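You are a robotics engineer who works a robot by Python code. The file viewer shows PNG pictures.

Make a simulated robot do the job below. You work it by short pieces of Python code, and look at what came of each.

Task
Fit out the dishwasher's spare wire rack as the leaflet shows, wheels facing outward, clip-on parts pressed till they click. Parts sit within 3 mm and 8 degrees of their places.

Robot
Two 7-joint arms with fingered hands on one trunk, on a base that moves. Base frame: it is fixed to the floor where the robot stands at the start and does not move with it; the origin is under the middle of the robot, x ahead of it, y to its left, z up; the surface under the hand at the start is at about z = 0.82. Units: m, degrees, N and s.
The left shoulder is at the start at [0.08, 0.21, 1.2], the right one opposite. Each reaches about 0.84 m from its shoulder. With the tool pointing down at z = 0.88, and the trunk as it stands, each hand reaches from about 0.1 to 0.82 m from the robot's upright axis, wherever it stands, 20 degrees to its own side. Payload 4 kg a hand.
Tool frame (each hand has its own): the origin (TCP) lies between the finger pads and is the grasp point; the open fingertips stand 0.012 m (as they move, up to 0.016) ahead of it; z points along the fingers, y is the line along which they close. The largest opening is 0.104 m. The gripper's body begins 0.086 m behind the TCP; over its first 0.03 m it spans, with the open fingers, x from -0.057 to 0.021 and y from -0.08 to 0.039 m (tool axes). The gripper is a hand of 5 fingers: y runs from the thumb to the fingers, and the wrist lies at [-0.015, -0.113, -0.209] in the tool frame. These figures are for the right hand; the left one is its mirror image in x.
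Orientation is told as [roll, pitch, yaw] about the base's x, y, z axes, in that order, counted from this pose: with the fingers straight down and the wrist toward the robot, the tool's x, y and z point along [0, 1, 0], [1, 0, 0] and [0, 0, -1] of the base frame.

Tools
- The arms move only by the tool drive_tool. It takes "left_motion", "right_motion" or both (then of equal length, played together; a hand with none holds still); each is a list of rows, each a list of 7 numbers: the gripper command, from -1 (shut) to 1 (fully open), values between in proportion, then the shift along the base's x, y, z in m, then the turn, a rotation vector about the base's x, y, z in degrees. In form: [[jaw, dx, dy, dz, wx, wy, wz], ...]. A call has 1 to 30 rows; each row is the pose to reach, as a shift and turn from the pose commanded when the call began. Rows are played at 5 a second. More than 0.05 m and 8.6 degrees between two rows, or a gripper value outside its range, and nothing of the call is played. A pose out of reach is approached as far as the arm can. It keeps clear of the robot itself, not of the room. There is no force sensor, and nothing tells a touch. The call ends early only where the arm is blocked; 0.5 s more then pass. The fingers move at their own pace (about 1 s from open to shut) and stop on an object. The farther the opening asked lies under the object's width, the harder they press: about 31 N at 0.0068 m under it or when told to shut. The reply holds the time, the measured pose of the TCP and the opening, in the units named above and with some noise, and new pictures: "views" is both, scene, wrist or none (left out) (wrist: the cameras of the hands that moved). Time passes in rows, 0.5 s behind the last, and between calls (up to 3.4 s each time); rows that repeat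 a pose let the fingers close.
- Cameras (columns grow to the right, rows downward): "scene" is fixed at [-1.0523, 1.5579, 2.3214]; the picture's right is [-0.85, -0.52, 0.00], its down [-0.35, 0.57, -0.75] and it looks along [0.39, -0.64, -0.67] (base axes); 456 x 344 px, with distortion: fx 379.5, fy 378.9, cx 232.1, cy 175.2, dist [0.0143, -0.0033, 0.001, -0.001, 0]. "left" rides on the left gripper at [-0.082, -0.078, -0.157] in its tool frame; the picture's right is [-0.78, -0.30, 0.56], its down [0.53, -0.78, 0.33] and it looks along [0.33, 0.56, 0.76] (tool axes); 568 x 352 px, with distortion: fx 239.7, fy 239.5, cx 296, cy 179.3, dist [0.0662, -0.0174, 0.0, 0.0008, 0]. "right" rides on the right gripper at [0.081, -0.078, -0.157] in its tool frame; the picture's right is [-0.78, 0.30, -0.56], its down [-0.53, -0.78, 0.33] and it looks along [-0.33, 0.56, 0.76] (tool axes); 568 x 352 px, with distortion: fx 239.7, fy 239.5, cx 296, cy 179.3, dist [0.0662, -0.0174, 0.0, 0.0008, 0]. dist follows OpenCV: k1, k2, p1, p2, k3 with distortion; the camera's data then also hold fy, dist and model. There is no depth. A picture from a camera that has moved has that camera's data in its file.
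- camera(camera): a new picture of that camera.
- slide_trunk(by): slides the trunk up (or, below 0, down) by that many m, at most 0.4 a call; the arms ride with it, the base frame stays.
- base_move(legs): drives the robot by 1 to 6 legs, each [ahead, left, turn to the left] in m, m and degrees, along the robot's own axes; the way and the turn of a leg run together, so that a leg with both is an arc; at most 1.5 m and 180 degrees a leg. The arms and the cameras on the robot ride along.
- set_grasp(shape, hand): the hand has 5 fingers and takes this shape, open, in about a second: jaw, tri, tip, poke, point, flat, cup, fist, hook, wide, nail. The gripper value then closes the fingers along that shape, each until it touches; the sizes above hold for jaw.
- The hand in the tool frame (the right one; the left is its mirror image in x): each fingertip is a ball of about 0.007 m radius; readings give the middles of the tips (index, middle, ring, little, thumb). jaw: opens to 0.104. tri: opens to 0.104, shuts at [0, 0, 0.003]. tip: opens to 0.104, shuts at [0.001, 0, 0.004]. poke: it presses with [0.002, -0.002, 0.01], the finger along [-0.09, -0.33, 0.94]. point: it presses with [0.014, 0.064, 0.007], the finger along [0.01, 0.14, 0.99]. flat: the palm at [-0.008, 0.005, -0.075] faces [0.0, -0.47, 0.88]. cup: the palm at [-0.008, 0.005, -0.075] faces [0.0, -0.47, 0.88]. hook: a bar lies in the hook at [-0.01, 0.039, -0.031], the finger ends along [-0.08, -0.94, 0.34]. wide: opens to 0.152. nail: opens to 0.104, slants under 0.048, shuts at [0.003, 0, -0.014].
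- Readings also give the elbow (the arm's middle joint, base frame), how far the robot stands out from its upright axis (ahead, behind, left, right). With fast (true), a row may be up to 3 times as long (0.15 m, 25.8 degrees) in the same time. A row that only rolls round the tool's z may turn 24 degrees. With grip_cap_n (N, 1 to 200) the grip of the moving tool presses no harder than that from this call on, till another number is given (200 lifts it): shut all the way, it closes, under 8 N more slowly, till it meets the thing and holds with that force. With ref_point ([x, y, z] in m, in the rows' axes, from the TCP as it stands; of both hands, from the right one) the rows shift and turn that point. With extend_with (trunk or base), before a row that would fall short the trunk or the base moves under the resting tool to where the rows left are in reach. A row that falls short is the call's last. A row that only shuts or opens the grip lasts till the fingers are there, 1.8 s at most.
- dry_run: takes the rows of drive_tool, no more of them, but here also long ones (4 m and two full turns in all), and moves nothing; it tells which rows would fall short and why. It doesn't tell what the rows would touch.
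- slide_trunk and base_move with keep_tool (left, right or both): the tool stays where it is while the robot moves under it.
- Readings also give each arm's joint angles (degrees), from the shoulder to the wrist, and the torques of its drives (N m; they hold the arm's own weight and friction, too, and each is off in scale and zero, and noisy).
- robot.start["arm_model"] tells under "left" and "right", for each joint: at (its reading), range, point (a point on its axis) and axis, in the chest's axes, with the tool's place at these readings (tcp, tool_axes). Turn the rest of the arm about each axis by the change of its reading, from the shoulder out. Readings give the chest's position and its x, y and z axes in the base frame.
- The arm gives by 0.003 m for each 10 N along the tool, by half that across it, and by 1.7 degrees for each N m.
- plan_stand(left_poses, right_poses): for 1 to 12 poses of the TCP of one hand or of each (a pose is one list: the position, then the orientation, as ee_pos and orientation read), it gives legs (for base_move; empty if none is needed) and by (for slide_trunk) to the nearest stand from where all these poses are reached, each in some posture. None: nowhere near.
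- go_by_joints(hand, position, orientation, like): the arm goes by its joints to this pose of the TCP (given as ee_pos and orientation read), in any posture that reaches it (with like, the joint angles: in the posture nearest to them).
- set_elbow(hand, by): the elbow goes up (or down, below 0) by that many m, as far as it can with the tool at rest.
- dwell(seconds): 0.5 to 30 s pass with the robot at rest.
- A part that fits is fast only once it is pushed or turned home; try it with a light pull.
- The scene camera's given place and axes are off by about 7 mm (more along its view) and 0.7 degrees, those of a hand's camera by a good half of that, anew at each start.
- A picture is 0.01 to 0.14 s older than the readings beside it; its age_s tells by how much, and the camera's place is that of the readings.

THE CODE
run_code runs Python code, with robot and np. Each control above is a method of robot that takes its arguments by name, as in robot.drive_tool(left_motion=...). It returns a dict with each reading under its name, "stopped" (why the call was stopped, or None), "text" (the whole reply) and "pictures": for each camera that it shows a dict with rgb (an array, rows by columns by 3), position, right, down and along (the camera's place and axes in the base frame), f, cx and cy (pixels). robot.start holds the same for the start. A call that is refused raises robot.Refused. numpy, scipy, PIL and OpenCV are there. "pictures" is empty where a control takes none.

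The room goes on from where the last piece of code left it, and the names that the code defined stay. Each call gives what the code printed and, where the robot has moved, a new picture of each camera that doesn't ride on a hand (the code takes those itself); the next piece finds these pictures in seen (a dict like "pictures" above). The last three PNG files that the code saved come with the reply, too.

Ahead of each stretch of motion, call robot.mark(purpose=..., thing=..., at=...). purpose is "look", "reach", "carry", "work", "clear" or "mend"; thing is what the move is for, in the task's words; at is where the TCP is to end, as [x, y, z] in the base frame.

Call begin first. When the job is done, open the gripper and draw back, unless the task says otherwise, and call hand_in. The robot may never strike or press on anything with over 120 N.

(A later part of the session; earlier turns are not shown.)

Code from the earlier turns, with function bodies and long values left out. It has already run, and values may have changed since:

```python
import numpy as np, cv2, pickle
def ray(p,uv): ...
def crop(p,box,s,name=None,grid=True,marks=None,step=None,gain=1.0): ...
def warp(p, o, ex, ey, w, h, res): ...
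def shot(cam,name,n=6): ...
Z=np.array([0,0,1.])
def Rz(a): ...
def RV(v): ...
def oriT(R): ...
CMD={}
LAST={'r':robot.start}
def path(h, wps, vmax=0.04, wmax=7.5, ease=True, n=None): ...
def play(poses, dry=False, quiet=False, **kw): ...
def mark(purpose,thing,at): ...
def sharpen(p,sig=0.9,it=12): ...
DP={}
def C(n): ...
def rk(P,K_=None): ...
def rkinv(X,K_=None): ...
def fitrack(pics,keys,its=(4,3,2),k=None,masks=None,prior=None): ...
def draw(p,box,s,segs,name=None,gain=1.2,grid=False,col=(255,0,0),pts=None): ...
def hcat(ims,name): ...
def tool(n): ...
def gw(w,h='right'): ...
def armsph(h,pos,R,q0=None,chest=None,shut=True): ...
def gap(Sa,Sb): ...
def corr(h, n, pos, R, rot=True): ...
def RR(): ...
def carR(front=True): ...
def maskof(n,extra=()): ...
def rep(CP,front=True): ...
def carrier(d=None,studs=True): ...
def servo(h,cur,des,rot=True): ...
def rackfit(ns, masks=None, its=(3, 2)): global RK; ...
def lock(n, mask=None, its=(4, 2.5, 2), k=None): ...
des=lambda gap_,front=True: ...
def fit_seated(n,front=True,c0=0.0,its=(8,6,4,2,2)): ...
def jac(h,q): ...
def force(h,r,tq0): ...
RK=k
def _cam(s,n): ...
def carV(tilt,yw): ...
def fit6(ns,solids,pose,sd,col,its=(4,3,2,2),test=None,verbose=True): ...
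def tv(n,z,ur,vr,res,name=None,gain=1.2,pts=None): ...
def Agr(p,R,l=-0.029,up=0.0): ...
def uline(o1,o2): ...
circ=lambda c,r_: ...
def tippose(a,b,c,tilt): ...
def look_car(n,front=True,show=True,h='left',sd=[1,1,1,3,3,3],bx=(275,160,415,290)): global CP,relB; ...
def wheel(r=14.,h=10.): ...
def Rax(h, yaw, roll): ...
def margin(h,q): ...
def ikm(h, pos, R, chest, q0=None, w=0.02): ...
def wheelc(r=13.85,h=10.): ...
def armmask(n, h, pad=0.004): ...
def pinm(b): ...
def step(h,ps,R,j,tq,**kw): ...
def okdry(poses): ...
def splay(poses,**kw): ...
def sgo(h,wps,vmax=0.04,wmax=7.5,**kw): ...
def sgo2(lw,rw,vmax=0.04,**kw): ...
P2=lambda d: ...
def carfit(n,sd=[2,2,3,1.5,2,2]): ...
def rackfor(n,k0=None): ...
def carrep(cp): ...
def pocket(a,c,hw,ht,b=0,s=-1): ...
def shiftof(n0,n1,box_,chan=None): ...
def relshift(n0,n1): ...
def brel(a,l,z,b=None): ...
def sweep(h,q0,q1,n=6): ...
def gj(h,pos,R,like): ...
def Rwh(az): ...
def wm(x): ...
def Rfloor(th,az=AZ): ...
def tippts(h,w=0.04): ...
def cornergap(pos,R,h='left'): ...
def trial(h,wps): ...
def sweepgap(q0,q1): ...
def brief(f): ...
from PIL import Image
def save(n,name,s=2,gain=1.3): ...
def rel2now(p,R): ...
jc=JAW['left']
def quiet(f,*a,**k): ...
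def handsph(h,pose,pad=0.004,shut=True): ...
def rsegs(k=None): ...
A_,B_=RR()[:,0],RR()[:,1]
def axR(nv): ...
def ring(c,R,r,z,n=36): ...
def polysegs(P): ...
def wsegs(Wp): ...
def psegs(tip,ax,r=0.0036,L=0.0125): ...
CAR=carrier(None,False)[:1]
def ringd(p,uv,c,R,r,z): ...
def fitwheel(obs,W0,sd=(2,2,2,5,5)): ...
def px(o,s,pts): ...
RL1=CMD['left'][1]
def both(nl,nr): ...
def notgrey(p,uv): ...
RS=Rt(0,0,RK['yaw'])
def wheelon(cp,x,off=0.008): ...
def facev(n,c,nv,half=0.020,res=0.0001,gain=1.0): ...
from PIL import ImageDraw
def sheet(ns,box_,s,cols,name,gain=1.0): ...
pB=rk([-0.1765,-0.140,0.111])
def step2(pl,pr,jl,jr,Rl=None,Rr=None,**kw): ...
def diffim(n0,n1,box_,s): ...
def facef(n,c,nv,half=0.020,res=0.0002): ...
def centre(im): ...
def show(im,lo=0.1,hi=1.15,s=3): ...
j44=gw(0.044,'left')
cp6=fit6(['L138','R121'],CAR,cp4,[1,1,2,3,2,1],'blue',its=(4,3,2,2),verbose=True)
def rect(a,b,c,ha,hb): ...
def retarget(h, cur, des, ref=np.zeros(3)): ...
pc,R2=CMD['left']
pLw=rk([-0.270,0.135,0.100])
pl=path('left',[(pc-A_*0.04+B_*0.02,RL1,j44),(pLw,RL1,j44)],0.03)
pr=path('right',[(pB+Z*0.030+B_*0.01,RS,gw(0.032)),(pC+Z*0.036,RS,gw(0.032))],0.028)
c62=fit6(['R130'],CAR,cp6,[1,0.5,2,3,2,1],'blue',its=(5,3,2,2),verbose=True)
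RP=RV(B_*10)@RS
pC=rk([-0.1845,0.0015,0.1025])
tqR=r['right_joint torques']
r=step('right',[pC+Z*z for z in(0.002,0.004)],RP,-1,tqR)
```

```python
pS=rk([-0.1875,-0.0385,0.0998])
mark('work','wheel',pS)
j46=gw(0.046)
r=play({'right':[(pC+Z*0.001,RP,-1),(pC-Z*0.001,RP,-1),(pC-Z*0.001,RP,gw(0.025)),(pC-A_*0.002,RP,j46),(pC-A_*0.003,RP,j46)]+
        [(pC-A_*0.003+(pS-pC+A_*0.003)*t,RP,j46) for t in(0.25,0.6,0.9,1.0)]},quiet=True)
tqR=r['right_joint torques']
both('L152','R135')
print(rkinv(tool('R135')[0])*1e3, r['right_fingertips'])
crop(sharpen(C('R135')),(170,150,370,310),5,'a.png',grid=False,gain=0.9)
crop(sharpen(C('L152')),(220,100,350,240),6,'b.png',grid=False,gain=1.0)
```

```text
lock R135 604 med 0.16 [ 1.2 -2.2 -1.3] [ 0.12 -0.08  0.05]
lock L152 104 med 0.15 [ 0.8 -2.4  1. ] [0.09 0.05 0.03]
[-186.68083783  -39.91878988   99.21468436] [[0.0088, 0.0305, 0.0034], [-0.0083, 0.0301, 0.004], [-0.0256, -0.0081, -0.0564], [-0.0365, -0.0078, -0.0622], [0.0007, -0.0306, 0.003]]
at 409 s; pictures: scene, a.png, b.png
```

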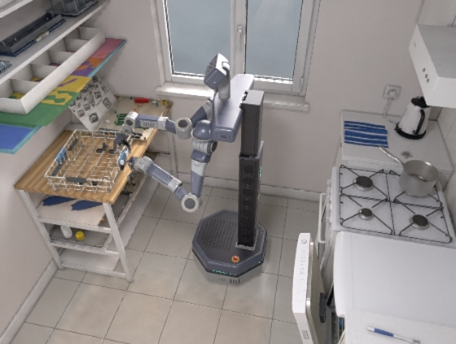

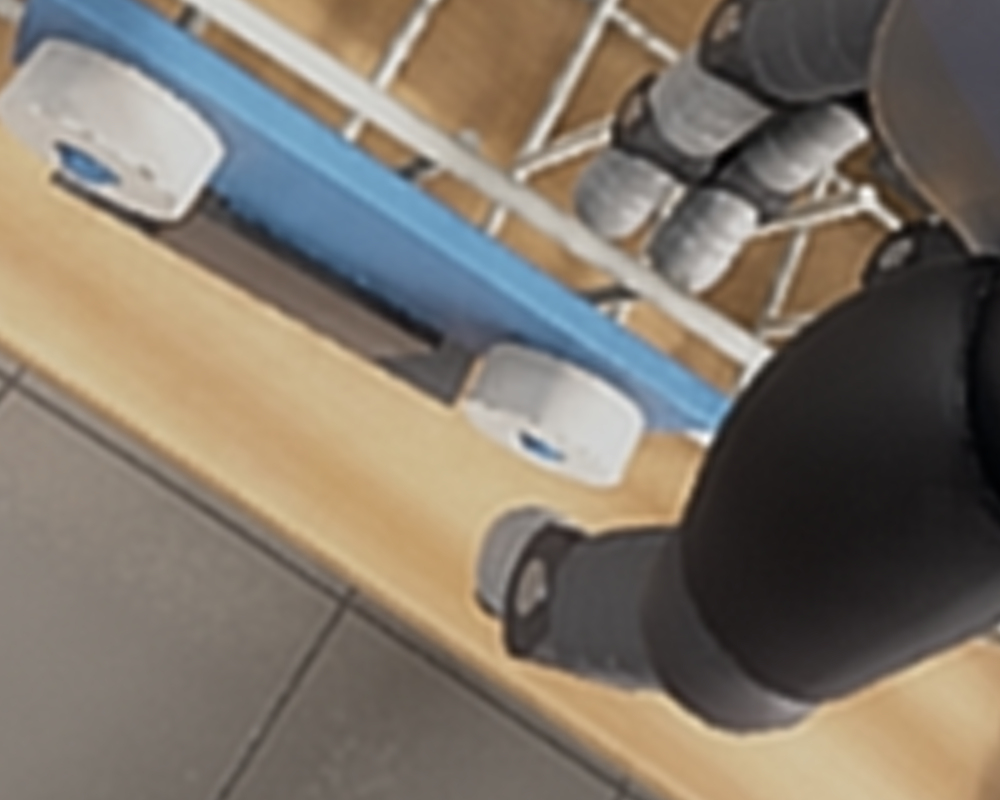

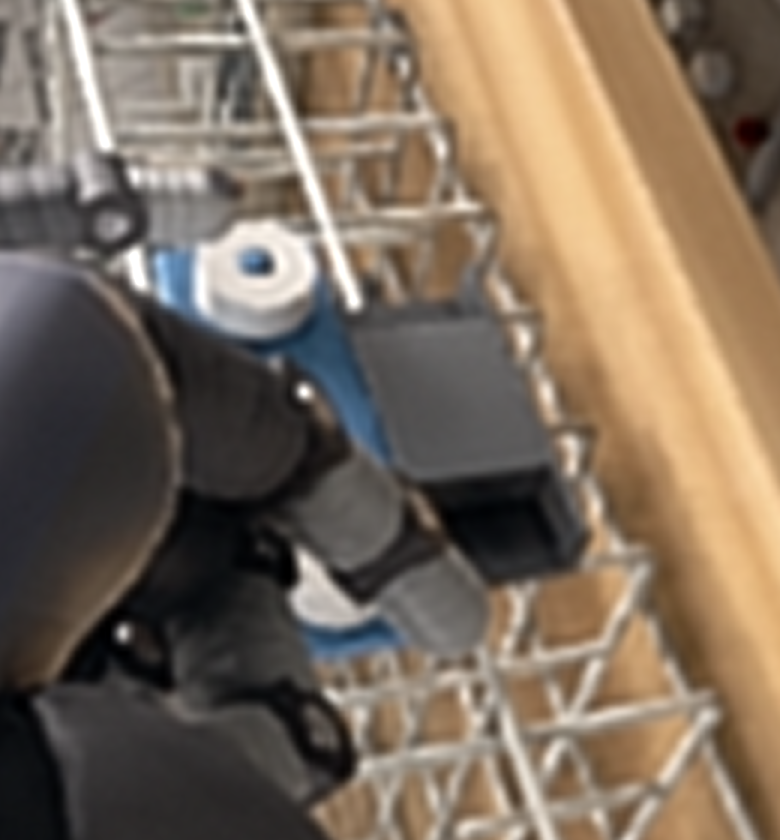

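```python
def Rp(t): return RV(B_*t)@RS
pS=rk([-0.1875,-0.0375,0.1012])
r=play({'right':[(pS,Rp(5),gw(0.028)),(pS,Rp(5),-1),(pS,Rp(5),-1),(pS,Rp(5),-1)]},quiet=True,grip_cap_n=7)
print(r['right_fingertips'],(force('right',r,tqR)@Rz(RK['yaw'])).round(1)); shot('left','L153');shot('right','R136')
piv=rk([-0.182,-0.0375,0.096])
def rock(t,d=np.zeros(3)): return (piv+RV(B_*(t-5))@(pS-piv)+d,Rp(t),-1)
r=play({'right':[rock(t) for t in(8,11,14,17)]},quiet=True,grip_cap_n=16)
print(r['right_fingertips'],(force('right',r,tqR)@Rz(RK['yaw'])).round(1)); shot('left','L154');shot('right','R137')
hcat([crop(sharpen(C(n)),(240,120,290,170),10,None,grid=False,gain=1.0) for n in('L152','L153','L154')],'a.png')
hcat([crop(sharpen(C(n)),(230,190,340,290),6,None,grid=False,gain=0.9) for n in('R136','R137')],'b.png')
```

```text
[[0.0081, 0.0127, 0.0034], [-0.0086, 0.0122, 0.0044], [-0.0248, -0.0069, -0.059], [-0.0355, -0.0078, -0.0668], [0.0004, -0.0157, 0.0023]] [-1.1 -0.8  0.8]
[[0.0093, 0.0107, 0.0042], [-0.009, 0.0109, 0.0041], [-0.0246, -0.0052, -0.0656], [-0.0372, -0.0045, -0.0714], [0.0004, -0.0157, 0.0023]] [ 1.  -0.3 -1.8]
at 415 s; pictures: scene, a.png, b.png
```

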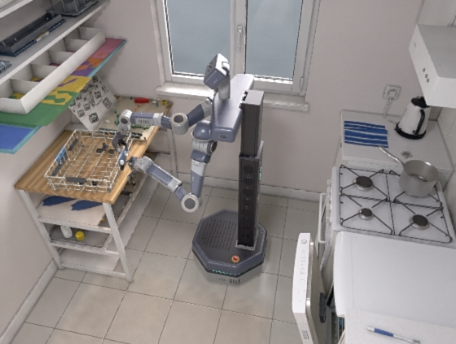

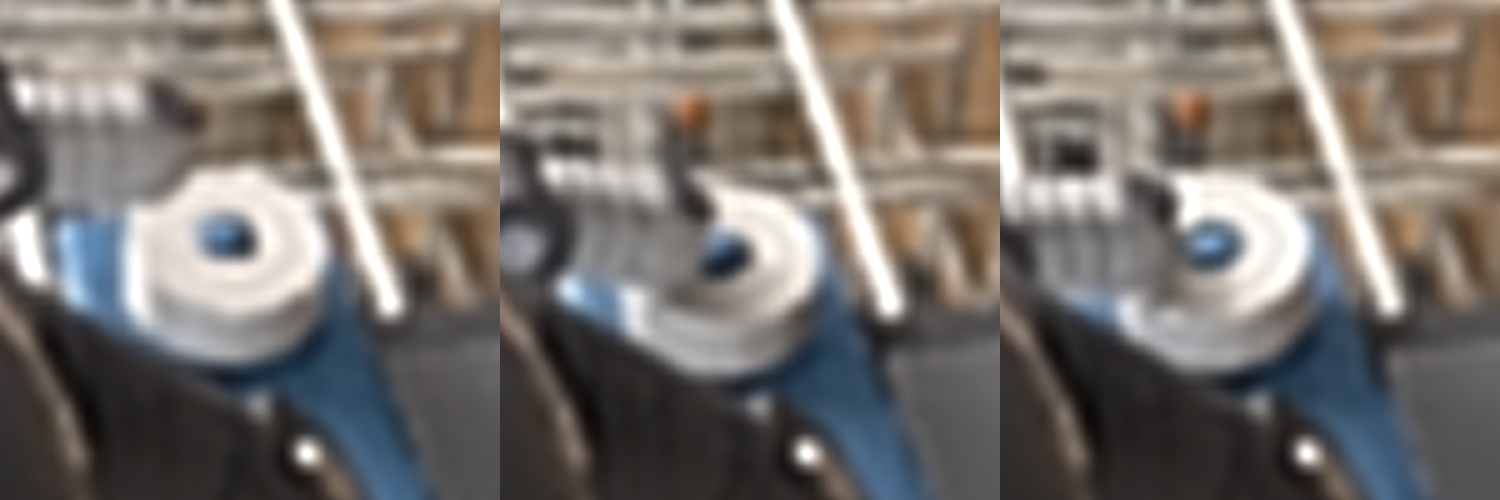

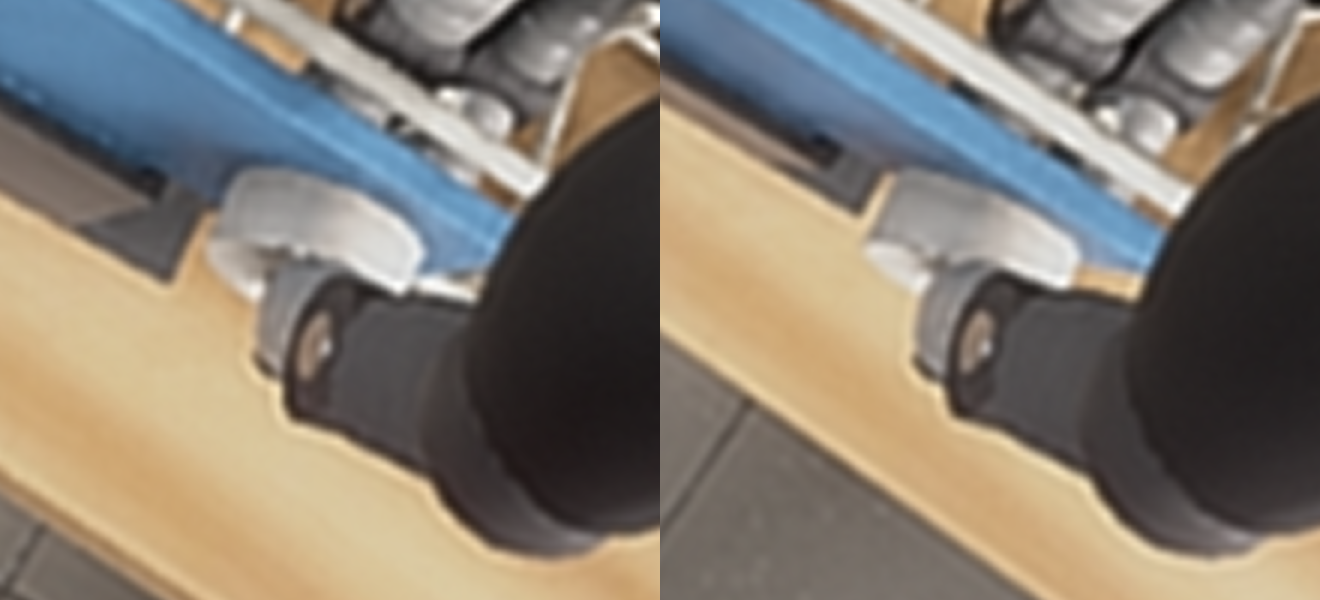

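```python
r=play({'right':[rock(15,-Z*0.002),rock(12,-Z*0.006+A_*0.002),rock(10,-Z*0.010+A_*0.005),rock(10,-Z*0.013+A_*0.008)]},quiet=True,grip_cap_n=24)
print(r['right_fingertips'],(force('right',r,tqR)@Rz(RK['yaw'])).round(1)); shot('left','L155');shot('right','R138')
r=play({'right':[rock(10,-Z*0.006+A_*0.003),rock(10,-Z*0.001),rock(10)[:2]+(j46,),rock(10)[:2]+(j46,)]},quiet=True)
shot('left','L156');shot('right','R139')
hcat([crop(sharpen(C(n)),(240,120,290,170),10,None,grid=False,gain=1.0) for n in('L152','L155','L156')],'a.png')
hcat([crop(sharpen(C(n)),(230,190,340,290),6,None,grid=False,gain=0.9) for n in('R138','R139')],'b.png')
```

```text
[[0.0082, 0.0057, 0.0019], [-0.0101, 0.0067, 0.0022], [-0.0242, -0.004, -0.0648], [-0.0372, -0.0045, -0.0714], [-0.0005, -0.02, 0.0029]] [-8.5  0.4 14.4]
at 419 s; pictures: scene, a.png, b.png
```

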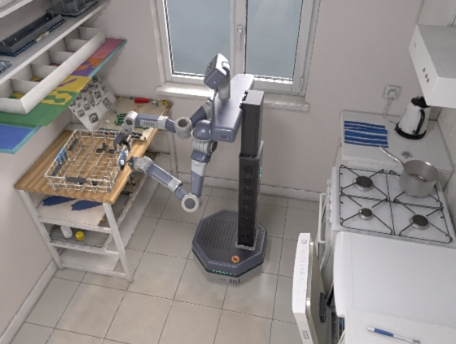

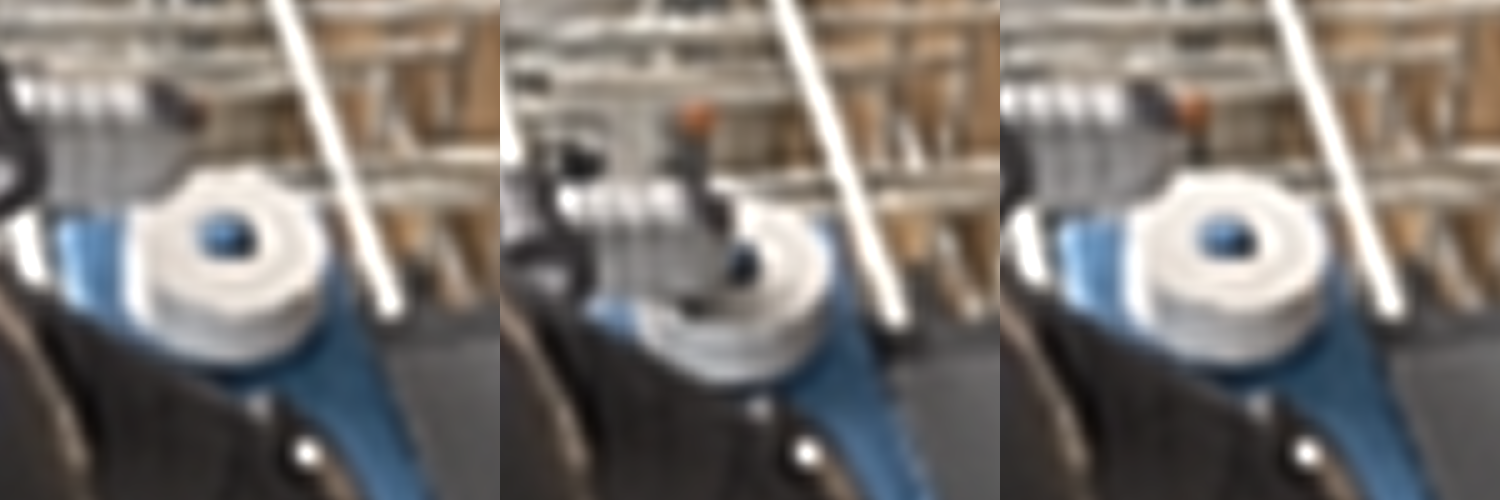

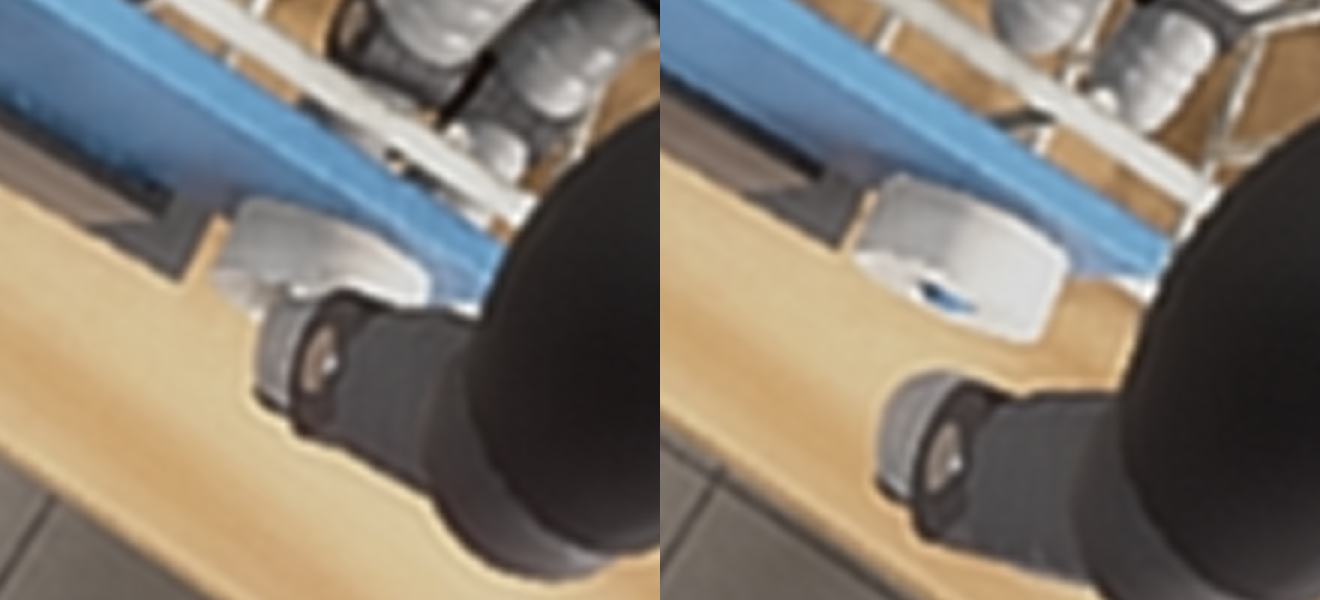

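```python
DP['R139']=np.zeros(6); DP['L156']=np.zeros(6)
mR=maskof('R139',handsph('left',tool('L156')))
k=fitrack([C('R139')],['u','v','yaw'],(4,3,2),RK,[mR]); 
lock('R139',mR); lock('L156',maskof('L156',handsph('right',tool('R139'))))
c63=fit6(['R139','L156'],CAR,cp6,[1,1,2,3,2,1],'blue',its=(5,3,2,2),verbose=True); carrep(c63)
def wl(cp,x,off,dz): return (cp[0]+cp[1]@np.array([x,dz,off]),cp[1])
def pins(cp,x): return psegs(cp[0]+cp[1]@np.array([x,0,0.0145]),cp[1][:,2],r=0.0038)
sg=wsegs(wl(c63,0.04,0.008,-0.001))+wsegs(wl(c63,-0.04,0.008,0))+pins(c63,0.04)[:32]+pins(c63,-0.04)[:32]
draw(sharpen(C('R139')),(160,145,320,260),9,sg,'a.png',gain=0.9)
crop(sharpen(C('R139')),(160,145,320,260),9,'b.png',grid=False,gain=0.9)
```

```text
n [604] med 0.239 {'u': 0.685, 'v': 0.3126, 'yaw': 6.9283}
lock R139 604 med 0.12 [ 0.4 -0.9 -1.6] [0.13 0.03 0.11]
lock L156 106 med 0.19 [ 1.6 -0.9  0.6] [0.13 0.03 0.11]
n [162, 38] med 0.1 x [ 0.93  0.51  0.5   1.47 -0.22 -0.2 ] sd [0.15 0.29 0.1  0.15 0.16 0.49]
top [-185.5   -0.4  107.9] tongue end [-184.5    1.    34.7] rot [ 1.1 -0.8  0.5]
at 419 s; pictures: a.png, b.png
```

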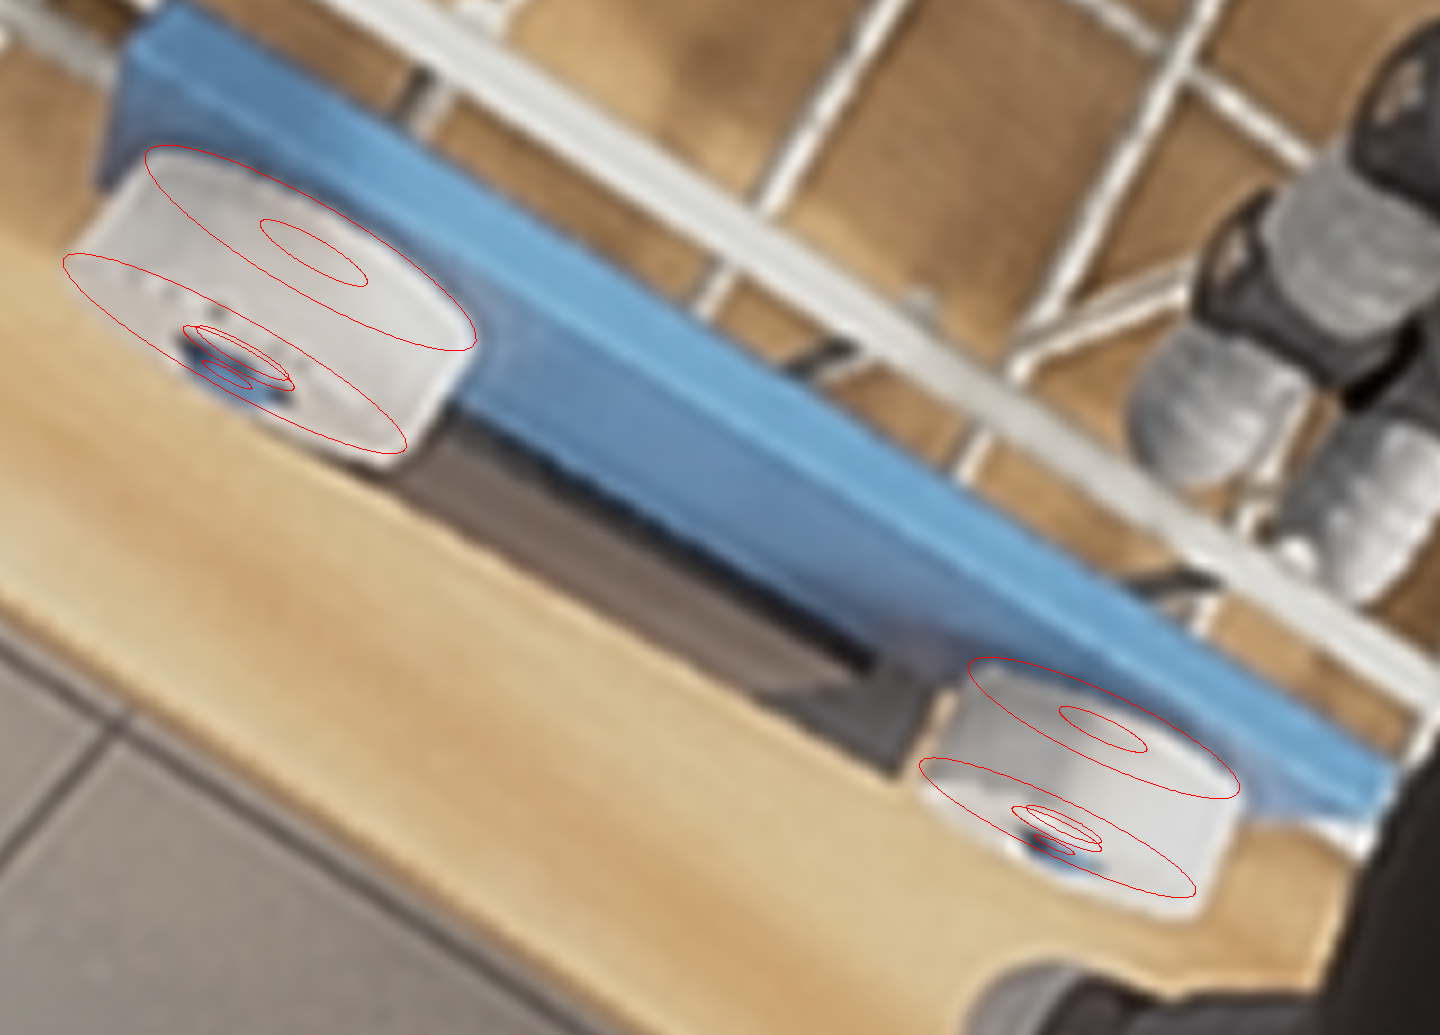

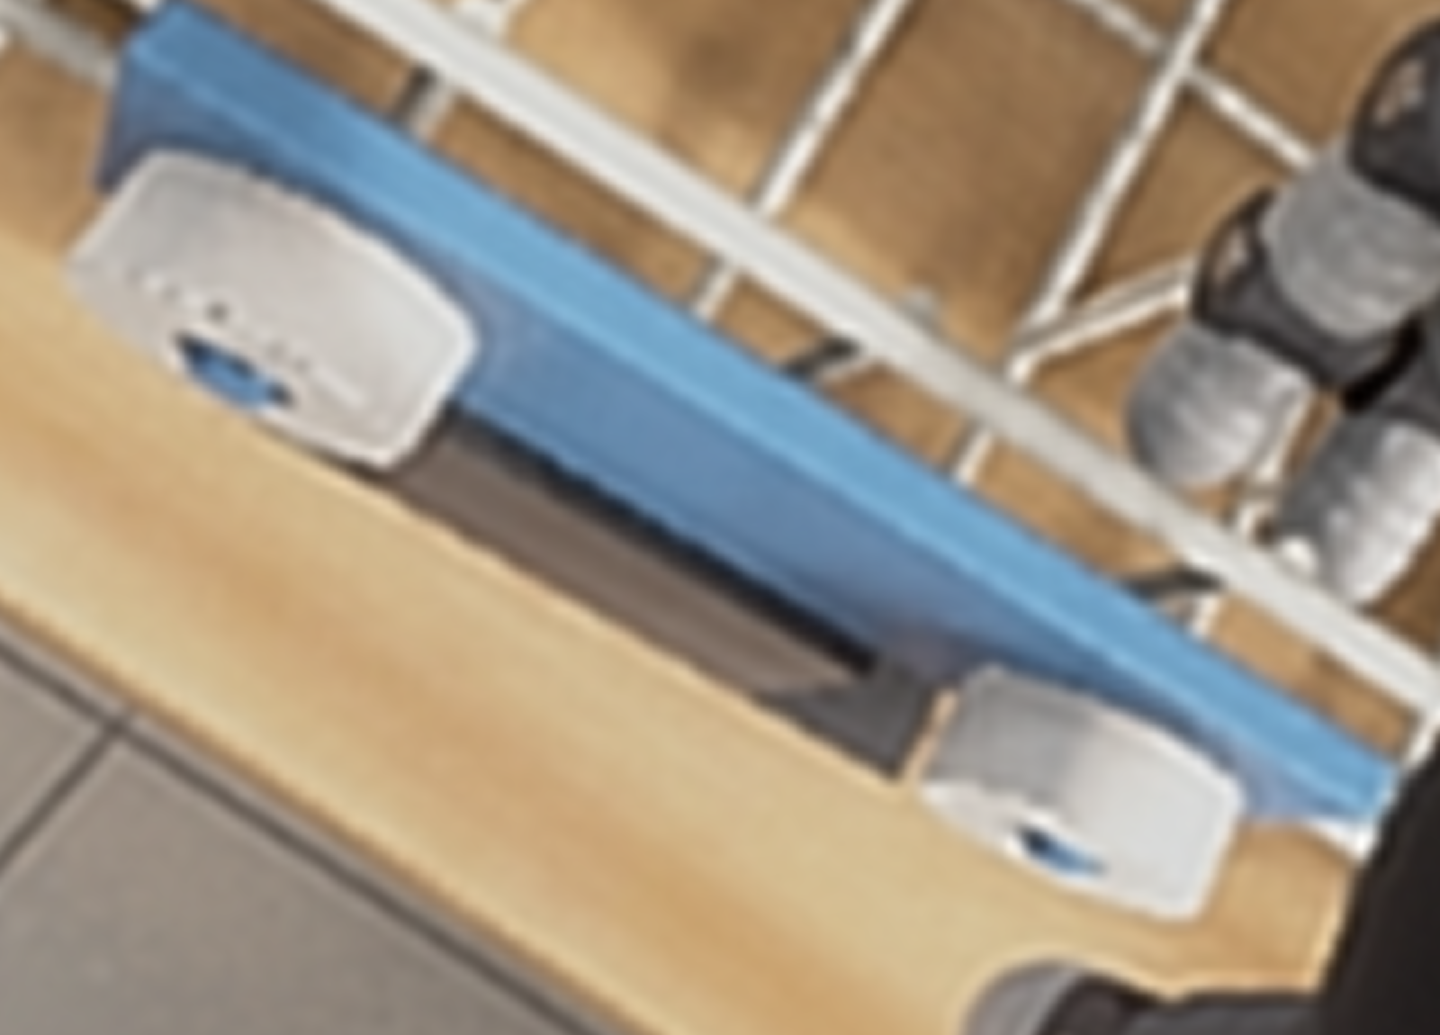

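```python
ims=[]
for n,ln in(('R137','L154'),('R138','L155'),('R135','L152')):
    if n not in DP or n in('R137','R138'):
        DP[n]=np.zeros(6); DP[ln]=np.zeros(6); quiet(lock,n,maskof(n,handsph('left',tool(ln)))); quiet(lock,ln,maskof(ln,handsph('right',tool(n))))
    c=quiet(fit6,[n],CAR,c63,[0.7,0.5,2,3,2,0.7],'blue',its=(5,3,2,2)); print(n,end=' '); carrep(c)
    # plan view at the wheel's top-centre height, rectified
    p=sharpen(C(n)); o=rk([-0.172,0.065,0.089])
    g=warp(p,o,-B_,-A_,0.130,0.036,0.0001)
    im=Image.fromarray(np.clip(np.asarray(g,float)*0.95,0,255).astype(np.uint8)); d=ImageDraw.Draw(im)
    for x in(-0.04,0.04):
        for off in(0.003,0.013):
            P=[c[0]+c[1]@np.array([x+s*0.0139,0,off]) for s in(-1,1)]; P=[((o-q)@B_/0.0001,(o-q)@A_/0.0001) for q in P]; d.line(P,fill=(255,0,0))
    ims.append(np.asarray(im))
Image.fromarray(np.vstack(ims)).save('a.png')
```

```text
R137 top [-182.7   -0.5  107.4] tongue end [-185.6    1.9   34.2] rot [1.9 2.3 0.6]
R138 top [-182.5   -1.8  107.7] tongue end [-186.2    0.4   34.6] rot [1.7 2.9 0.3]
R135 top [-184.8   -0.3  108. ] tongue end [-184.6    0.9   34.8] rot [ 1.  -0.1 -1. ]
at 419 s; pictures: a.png
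```

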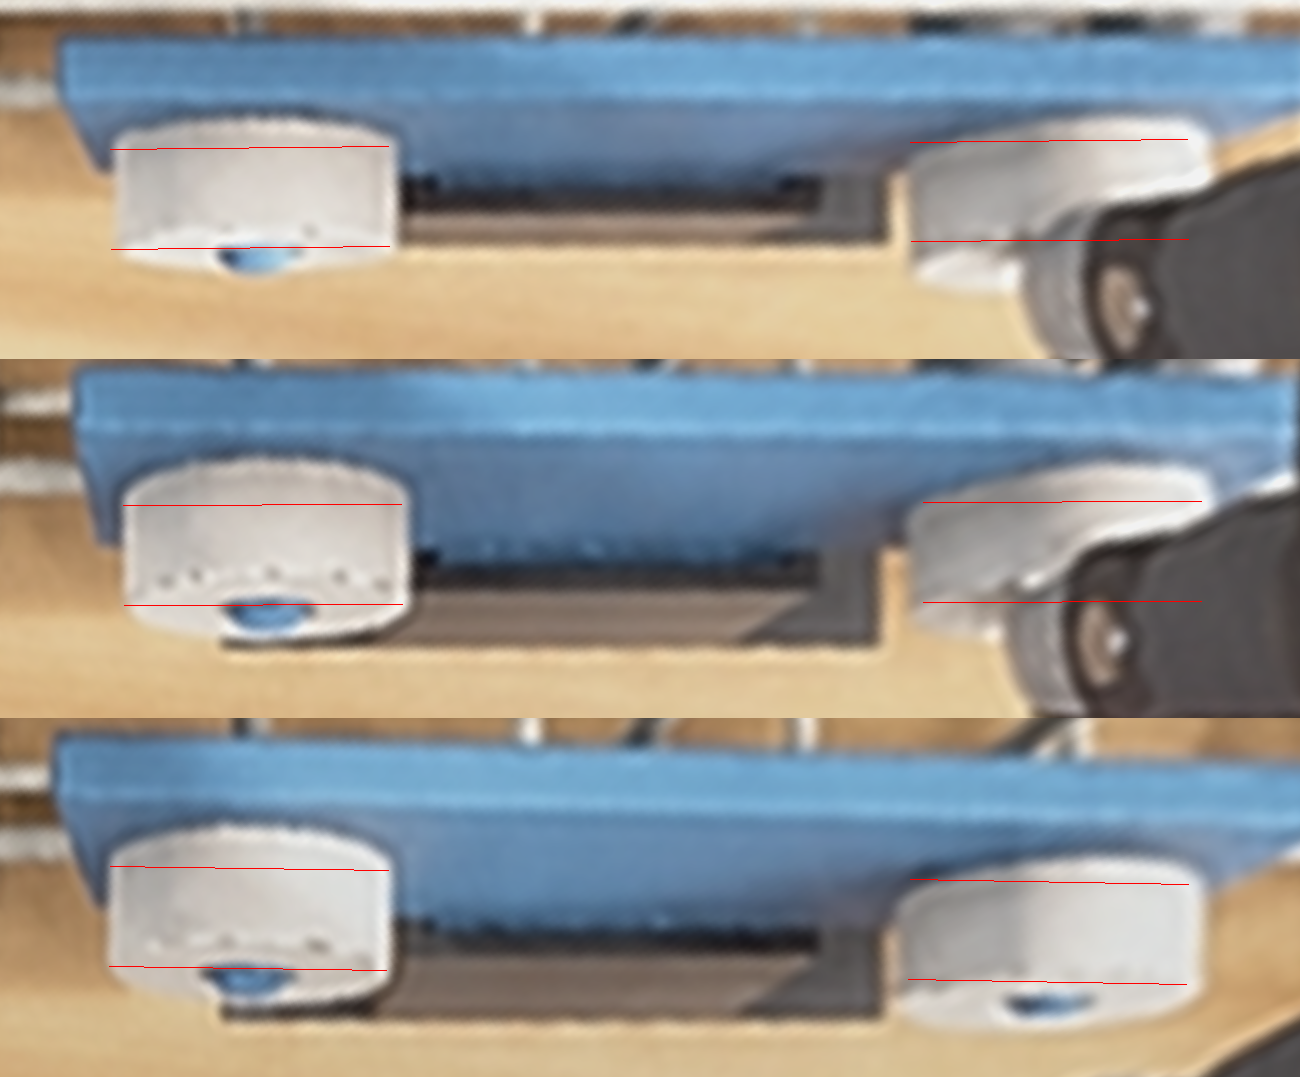

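```python
hcat([crop(sharpen(C('R107')),(0,220,110,352),5,None,grid=True,gain=1.2),crop(sharpen(C('R111')),(0,200,110,352),4.34,None,grid=True,gain=1.2),crop(sharpen(C('R108')),(0,170,130,326),4.23,None,grid=True,gain=1.2)],'a.png')
crop(sharpen(C('L137')),(220,170,320,260),7,'b.png',grid=True,gain=1.4)
```

```text
at 419 s; pictures: a.png, b.png
```

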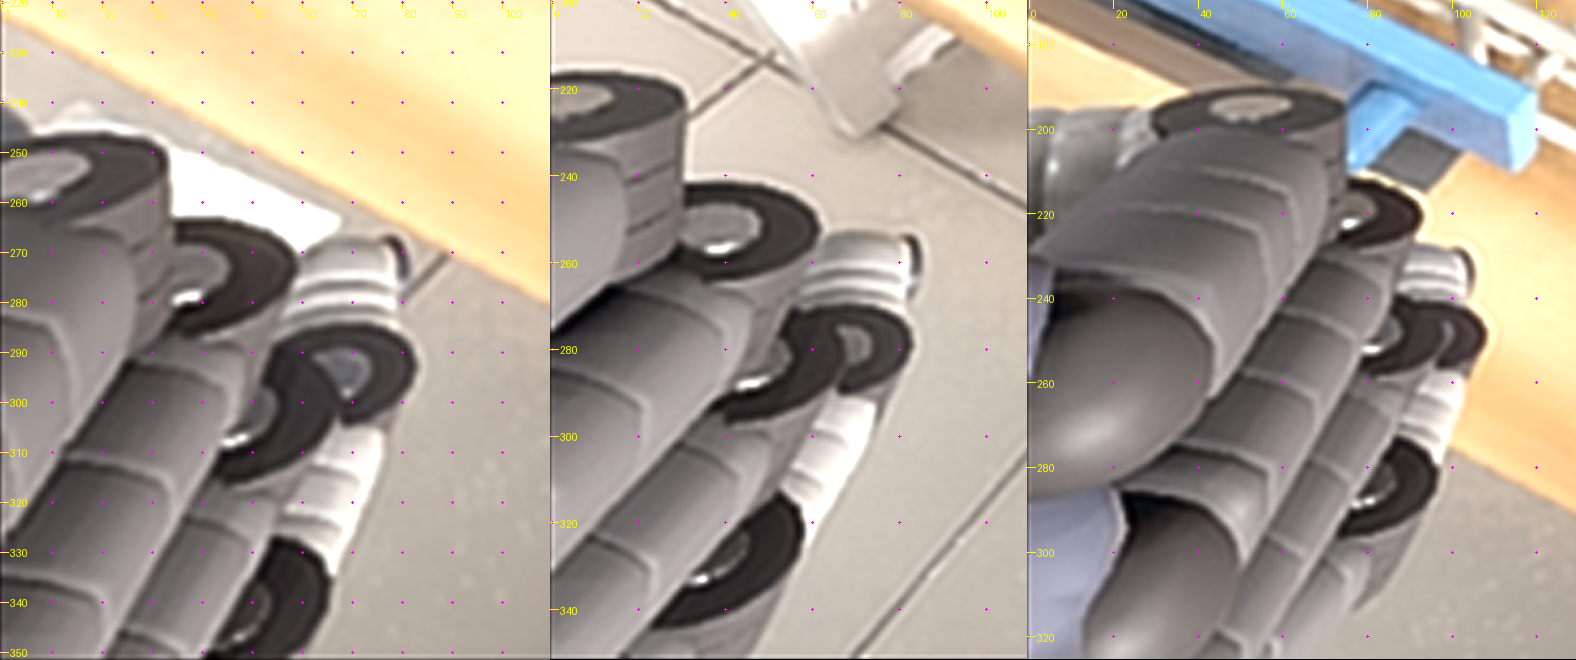

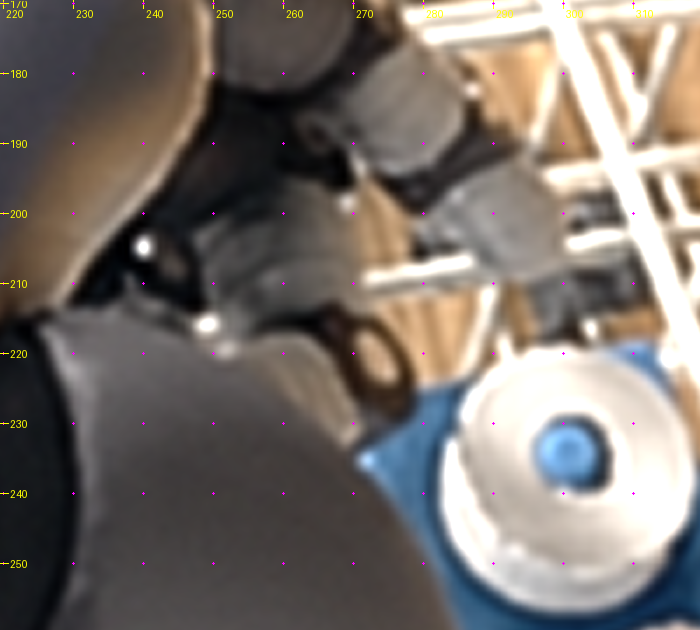

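```python
def rayT(n,nl,uv):
    p=C(n); d=ray(p,uv); tp,tR=tool(nl); return tR.T@(p['position']-tp),tR.T@d
def inter(rs):
    M=np.zeros((3,3));b=np.zeros(3)
    for o,d in rs: d=d/np.linalg.norm(d); Q=np.eye(3)-np.outer(d,d); M+=Q;b+=Q@o
    return np.linalg.solve(M,b)
for nm,a,b,c,x in(('little',(52.5,195),(7,254),(122.5,199),0.05),('ring',(74,219),(38,273),None,0.035),('middle',(80,248),(47,302),None,0.018)):
    rs=[rayT('R108','L121',a),rayT('R107','L120',b)]+([rayT('R118','L132',c)] if c else [])
    o,d=rs[0]; print(nm,(inter(rs)*1e3).round(1),((o+d*(x-o[0])/d[0])*1e3).round(1))
o,d=rayT('L137','L137',(272.5,221)); print('mid DIP/PIP from own cam',[((o+d*(x-o[0])/d[0])*1e3).round(1) for x in(0.0,0.002)])
```

```text
little [ 48.    6.9 -45.2] [ 50.    7.7 -48.9]
ring [ 29.9  14.3 -30.1] [ 35.   15.7 -37.1]
middle [ 13.4  23.3 -27. ] [ 18.   23.9 -32.6]
mid DIP/PIP from own cam [array([  0. ,   1.7, -33.7]), array([  2. ,   3.5, -30.6])]
at 419 s; pictures: none, as the robot has not moved
```

```python
RLv=RV(A_*-15)@Rfloor(6,180+RK['yaw']); print(oriT(RLv))
tipT=np.array([0,-0.0005,0.0033])
w3c=rk([-0.1975,-0.0398,0.0875])
pV=w3c-RLv@tipT+B_*0.002
pRa=rk([-0.160,-0.175,0.150])
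q,e,P,SL=armsph('left',pV,RLv,shut=False); print(q.round(0),e,gap(SL,armsph('right',pRa,RS,shut=False)[3]))
j40=gw(0.040,'left')
mark('mend','wheel',pV)
pc,Rc_=CMD['right']
pr=path('right',[(pc+Z*0.04,Rp(6),j46),(pRa,RS,j46)],0.03)
pl=[(CMD['left'][0],RL1,j44)]*3+path('left',[(pV-A_*0.03+Z*0.035+B_*0.04,RLv,j40),(pV-A_*0.008+Z*0.022,RLv,j40)],0.03,7)
r=splay({'left':pl,'right':pr})
both('L157','R140')
print(rkinv(tool('L157')[0])*1e3,rkinv(CMD['left'][0])*1e3)
save('L157','a.png',gain=1.0); crop(sharpen(C('R140')),(0,60,240,300),4,'b.png',grid=False,gain=0.9)
```

```text
[  6. -15. -83.]
[ 23.  61. -58.  53.  94. -68. -72.] 0.0063513140065497315 (np.float64(0.066), 6, 19)
t 422.2 stopped None base [-0.1823, 0.1462, 19.2] chest [-0.1778, 0.1518, 1.2006]
  left uvz [0.4846 0.249  0.9344] ori [  6.1 -15.1 -83. ] err [-0.2 -0.9  1.2] [-0.1 -0.1 -0. ] w 0.0403 elb [0.185 0.532 1.047] 
    q [25.0, 61.7, -57.7, 58.9, 92.4, -69.0, -66.9] tq [-2.16, 15.57, 4.31, 3.25, 0.73, 0.39, -0.02]
  right uvz [0.5483 0.1173 0.971 ] ori [0.  0.2 7.2] err [ 1.1 -1.7  0.6] [-0.   0.2  0.2] w 0.0458 elb [0.158 0.208 1.147] 
    q [-43.3, 80.4, 78.9, 64.4, -58.7, -62.9, -30.4] tq [0.7, 16.86, -6.93, 0.89, 0.29, 0.39, 0.2]
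lock R140 481 med 0.1 [-0.1 -0.5  0.2] [ 0.07 -0.08  0.07]
lock L157 36 med 0.05 [ 0.2 -1.4  0.8] [ 0.08 -0.05  0.  ]
[-206.05653556  -40.0112141   113.89785056] [-205.84494393  -37.43353893  112.79950299]
at 422 s; pictures: scene, a.png, b.png
```

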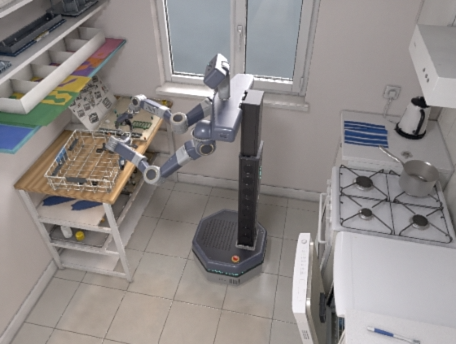

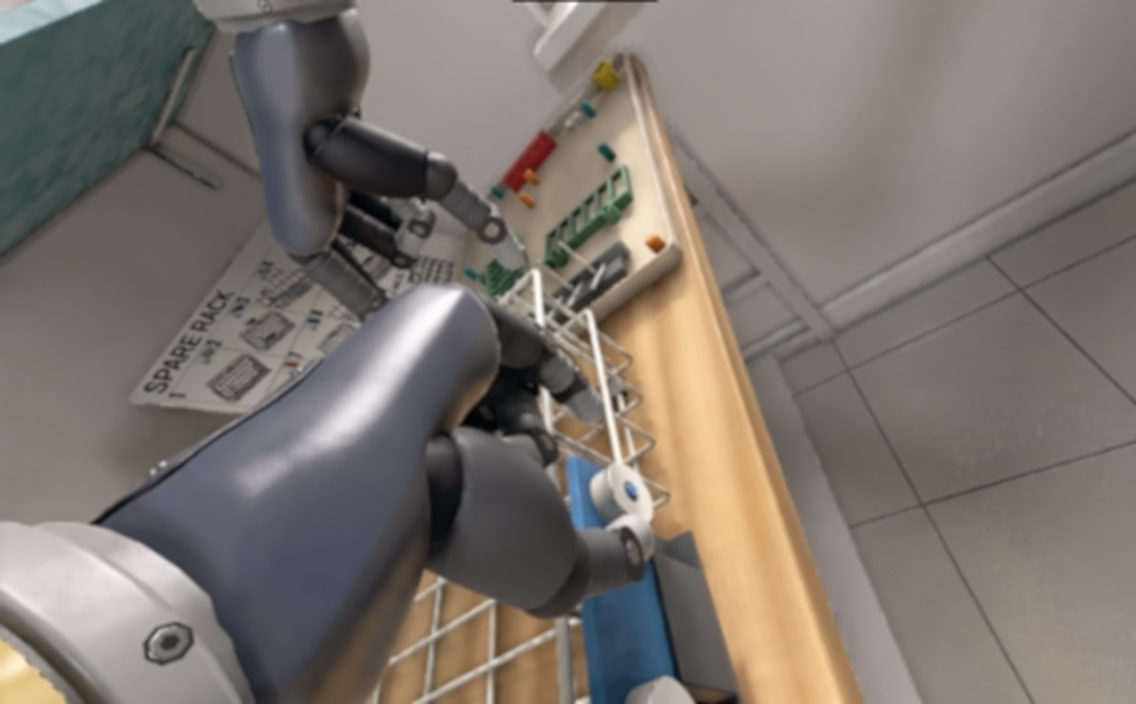

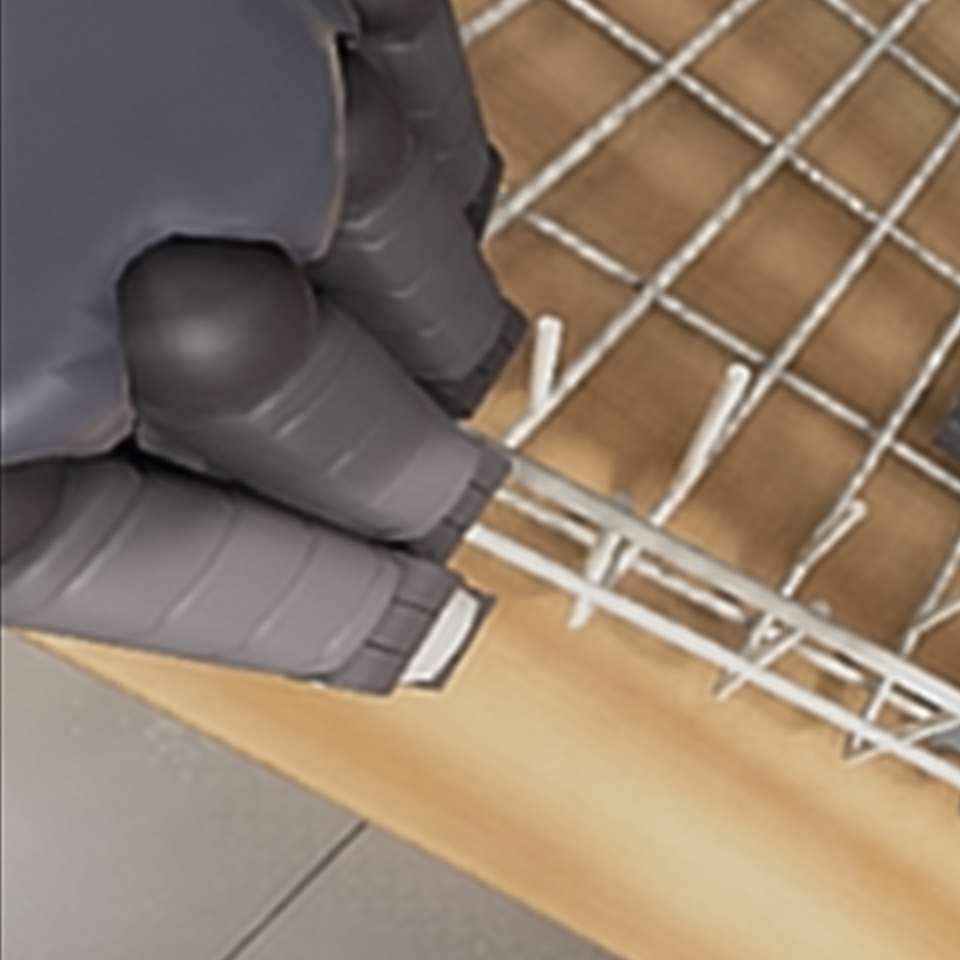

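```python
pV2=pV-Z*0.0005+B_*0.0004
tqL=LAST['r']['left_joint torques']
r=step('left',[pV2-A_*0.004+Z*0.015,pV2-A_*0.001+Z*0.007,pV2+Z*0.002,pV2],RLv,gw(0.036,'left'),tqL)
shot('left','L158'); DP['L158']=np.zeros(6); lock('L158',maskof('L158',handsph('right',CMD['right'])))
def tipsrk(n,r,h='left',idx=(0,4)):
    tp,tR=tool(n); return [(rkinv(tp+tR@np.array(r[h+'_fingertips'][i]))*1e3).round(1) for i in idx]
print(tipsrk('L158',r))
draw(sharpen(C('L158')),(255,180,355,290),7,wsegs(wl(c63,0.04,0.009,-0.001)),'a.png',gain=1.0)
```

```text
cmd [-197.8  -37.    90.3] act [-198.2  -39.9   88.9] F [ 0.5 -0.8 -0.9] w 0.0365 0.0365 None
lock L158 37 med 0.12 [0.2 0.1 0.6] [ 0.07 -0.22  0.09]
[array([-197.6,  -64.6,   91.6]), array([-198. ,  -16. ,   79.9])]
at 423 s; pictures: scene, a.png
```

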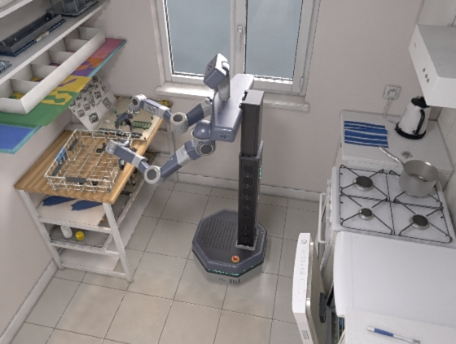

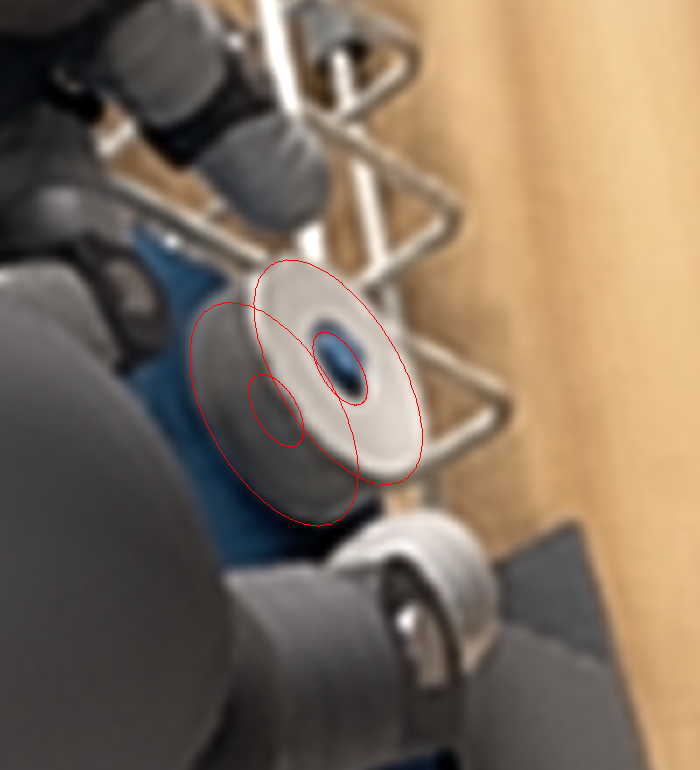

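```python
pV3=pV2+Z*0.0015+A_*0.0005
r=step('left',[pV3]*3,RLv,jc,tqL,grip_cap_n=4)
shot('left','L159'); DP['L159']=np.zeros(6); lock('L159',maskof('L159',handsph('right',CMD['right']))); print(tipsrk('L159',r))
r=step('left',[pV3-A_*0.002,pV3-A_*0.0045],RLv,jc,tqL)
shot('left','L160'); DP['L160']=np.zeros(6); lock('L160',maskof('L160',handsph('right',CMD['right']))); print(tipsrk('L160',r))
hcat([crop(sharpen(C(n)),(255,180,355,290),7,None,grid=False,gain=1.0) for n in('L159','L160')],'a.png')
```

```text
cmd [-197.3  -37.    91.8] act [-196.6  -38.6   90.7] F [ 0.6 -0.8 -1. ] w 0.026 0.026 None
lock L159 40 med 0.13 [-1.3 -1.2  0.3] [ 0.07 -0.19 -0.01]
[array([-198.4,  -59.1,   93.1]), array([-197.5,  -21.2,   82.9])]
cmd [-201.8  -37.    91.8] act [-202.5  -39.    91.9] F [ 0.4 -0.5 -0.4] w 0.0226 0.0226 None
lock L160 37 med 0.1 [ 0.8 -0.7 -0.7] [ 0.03 -0.26  0.09]
[array([-201.9,  -59.7,   92.4]), array([-201.1,  -21.4,   83.2])]
at 425 s; pictures: scene, a.png
```

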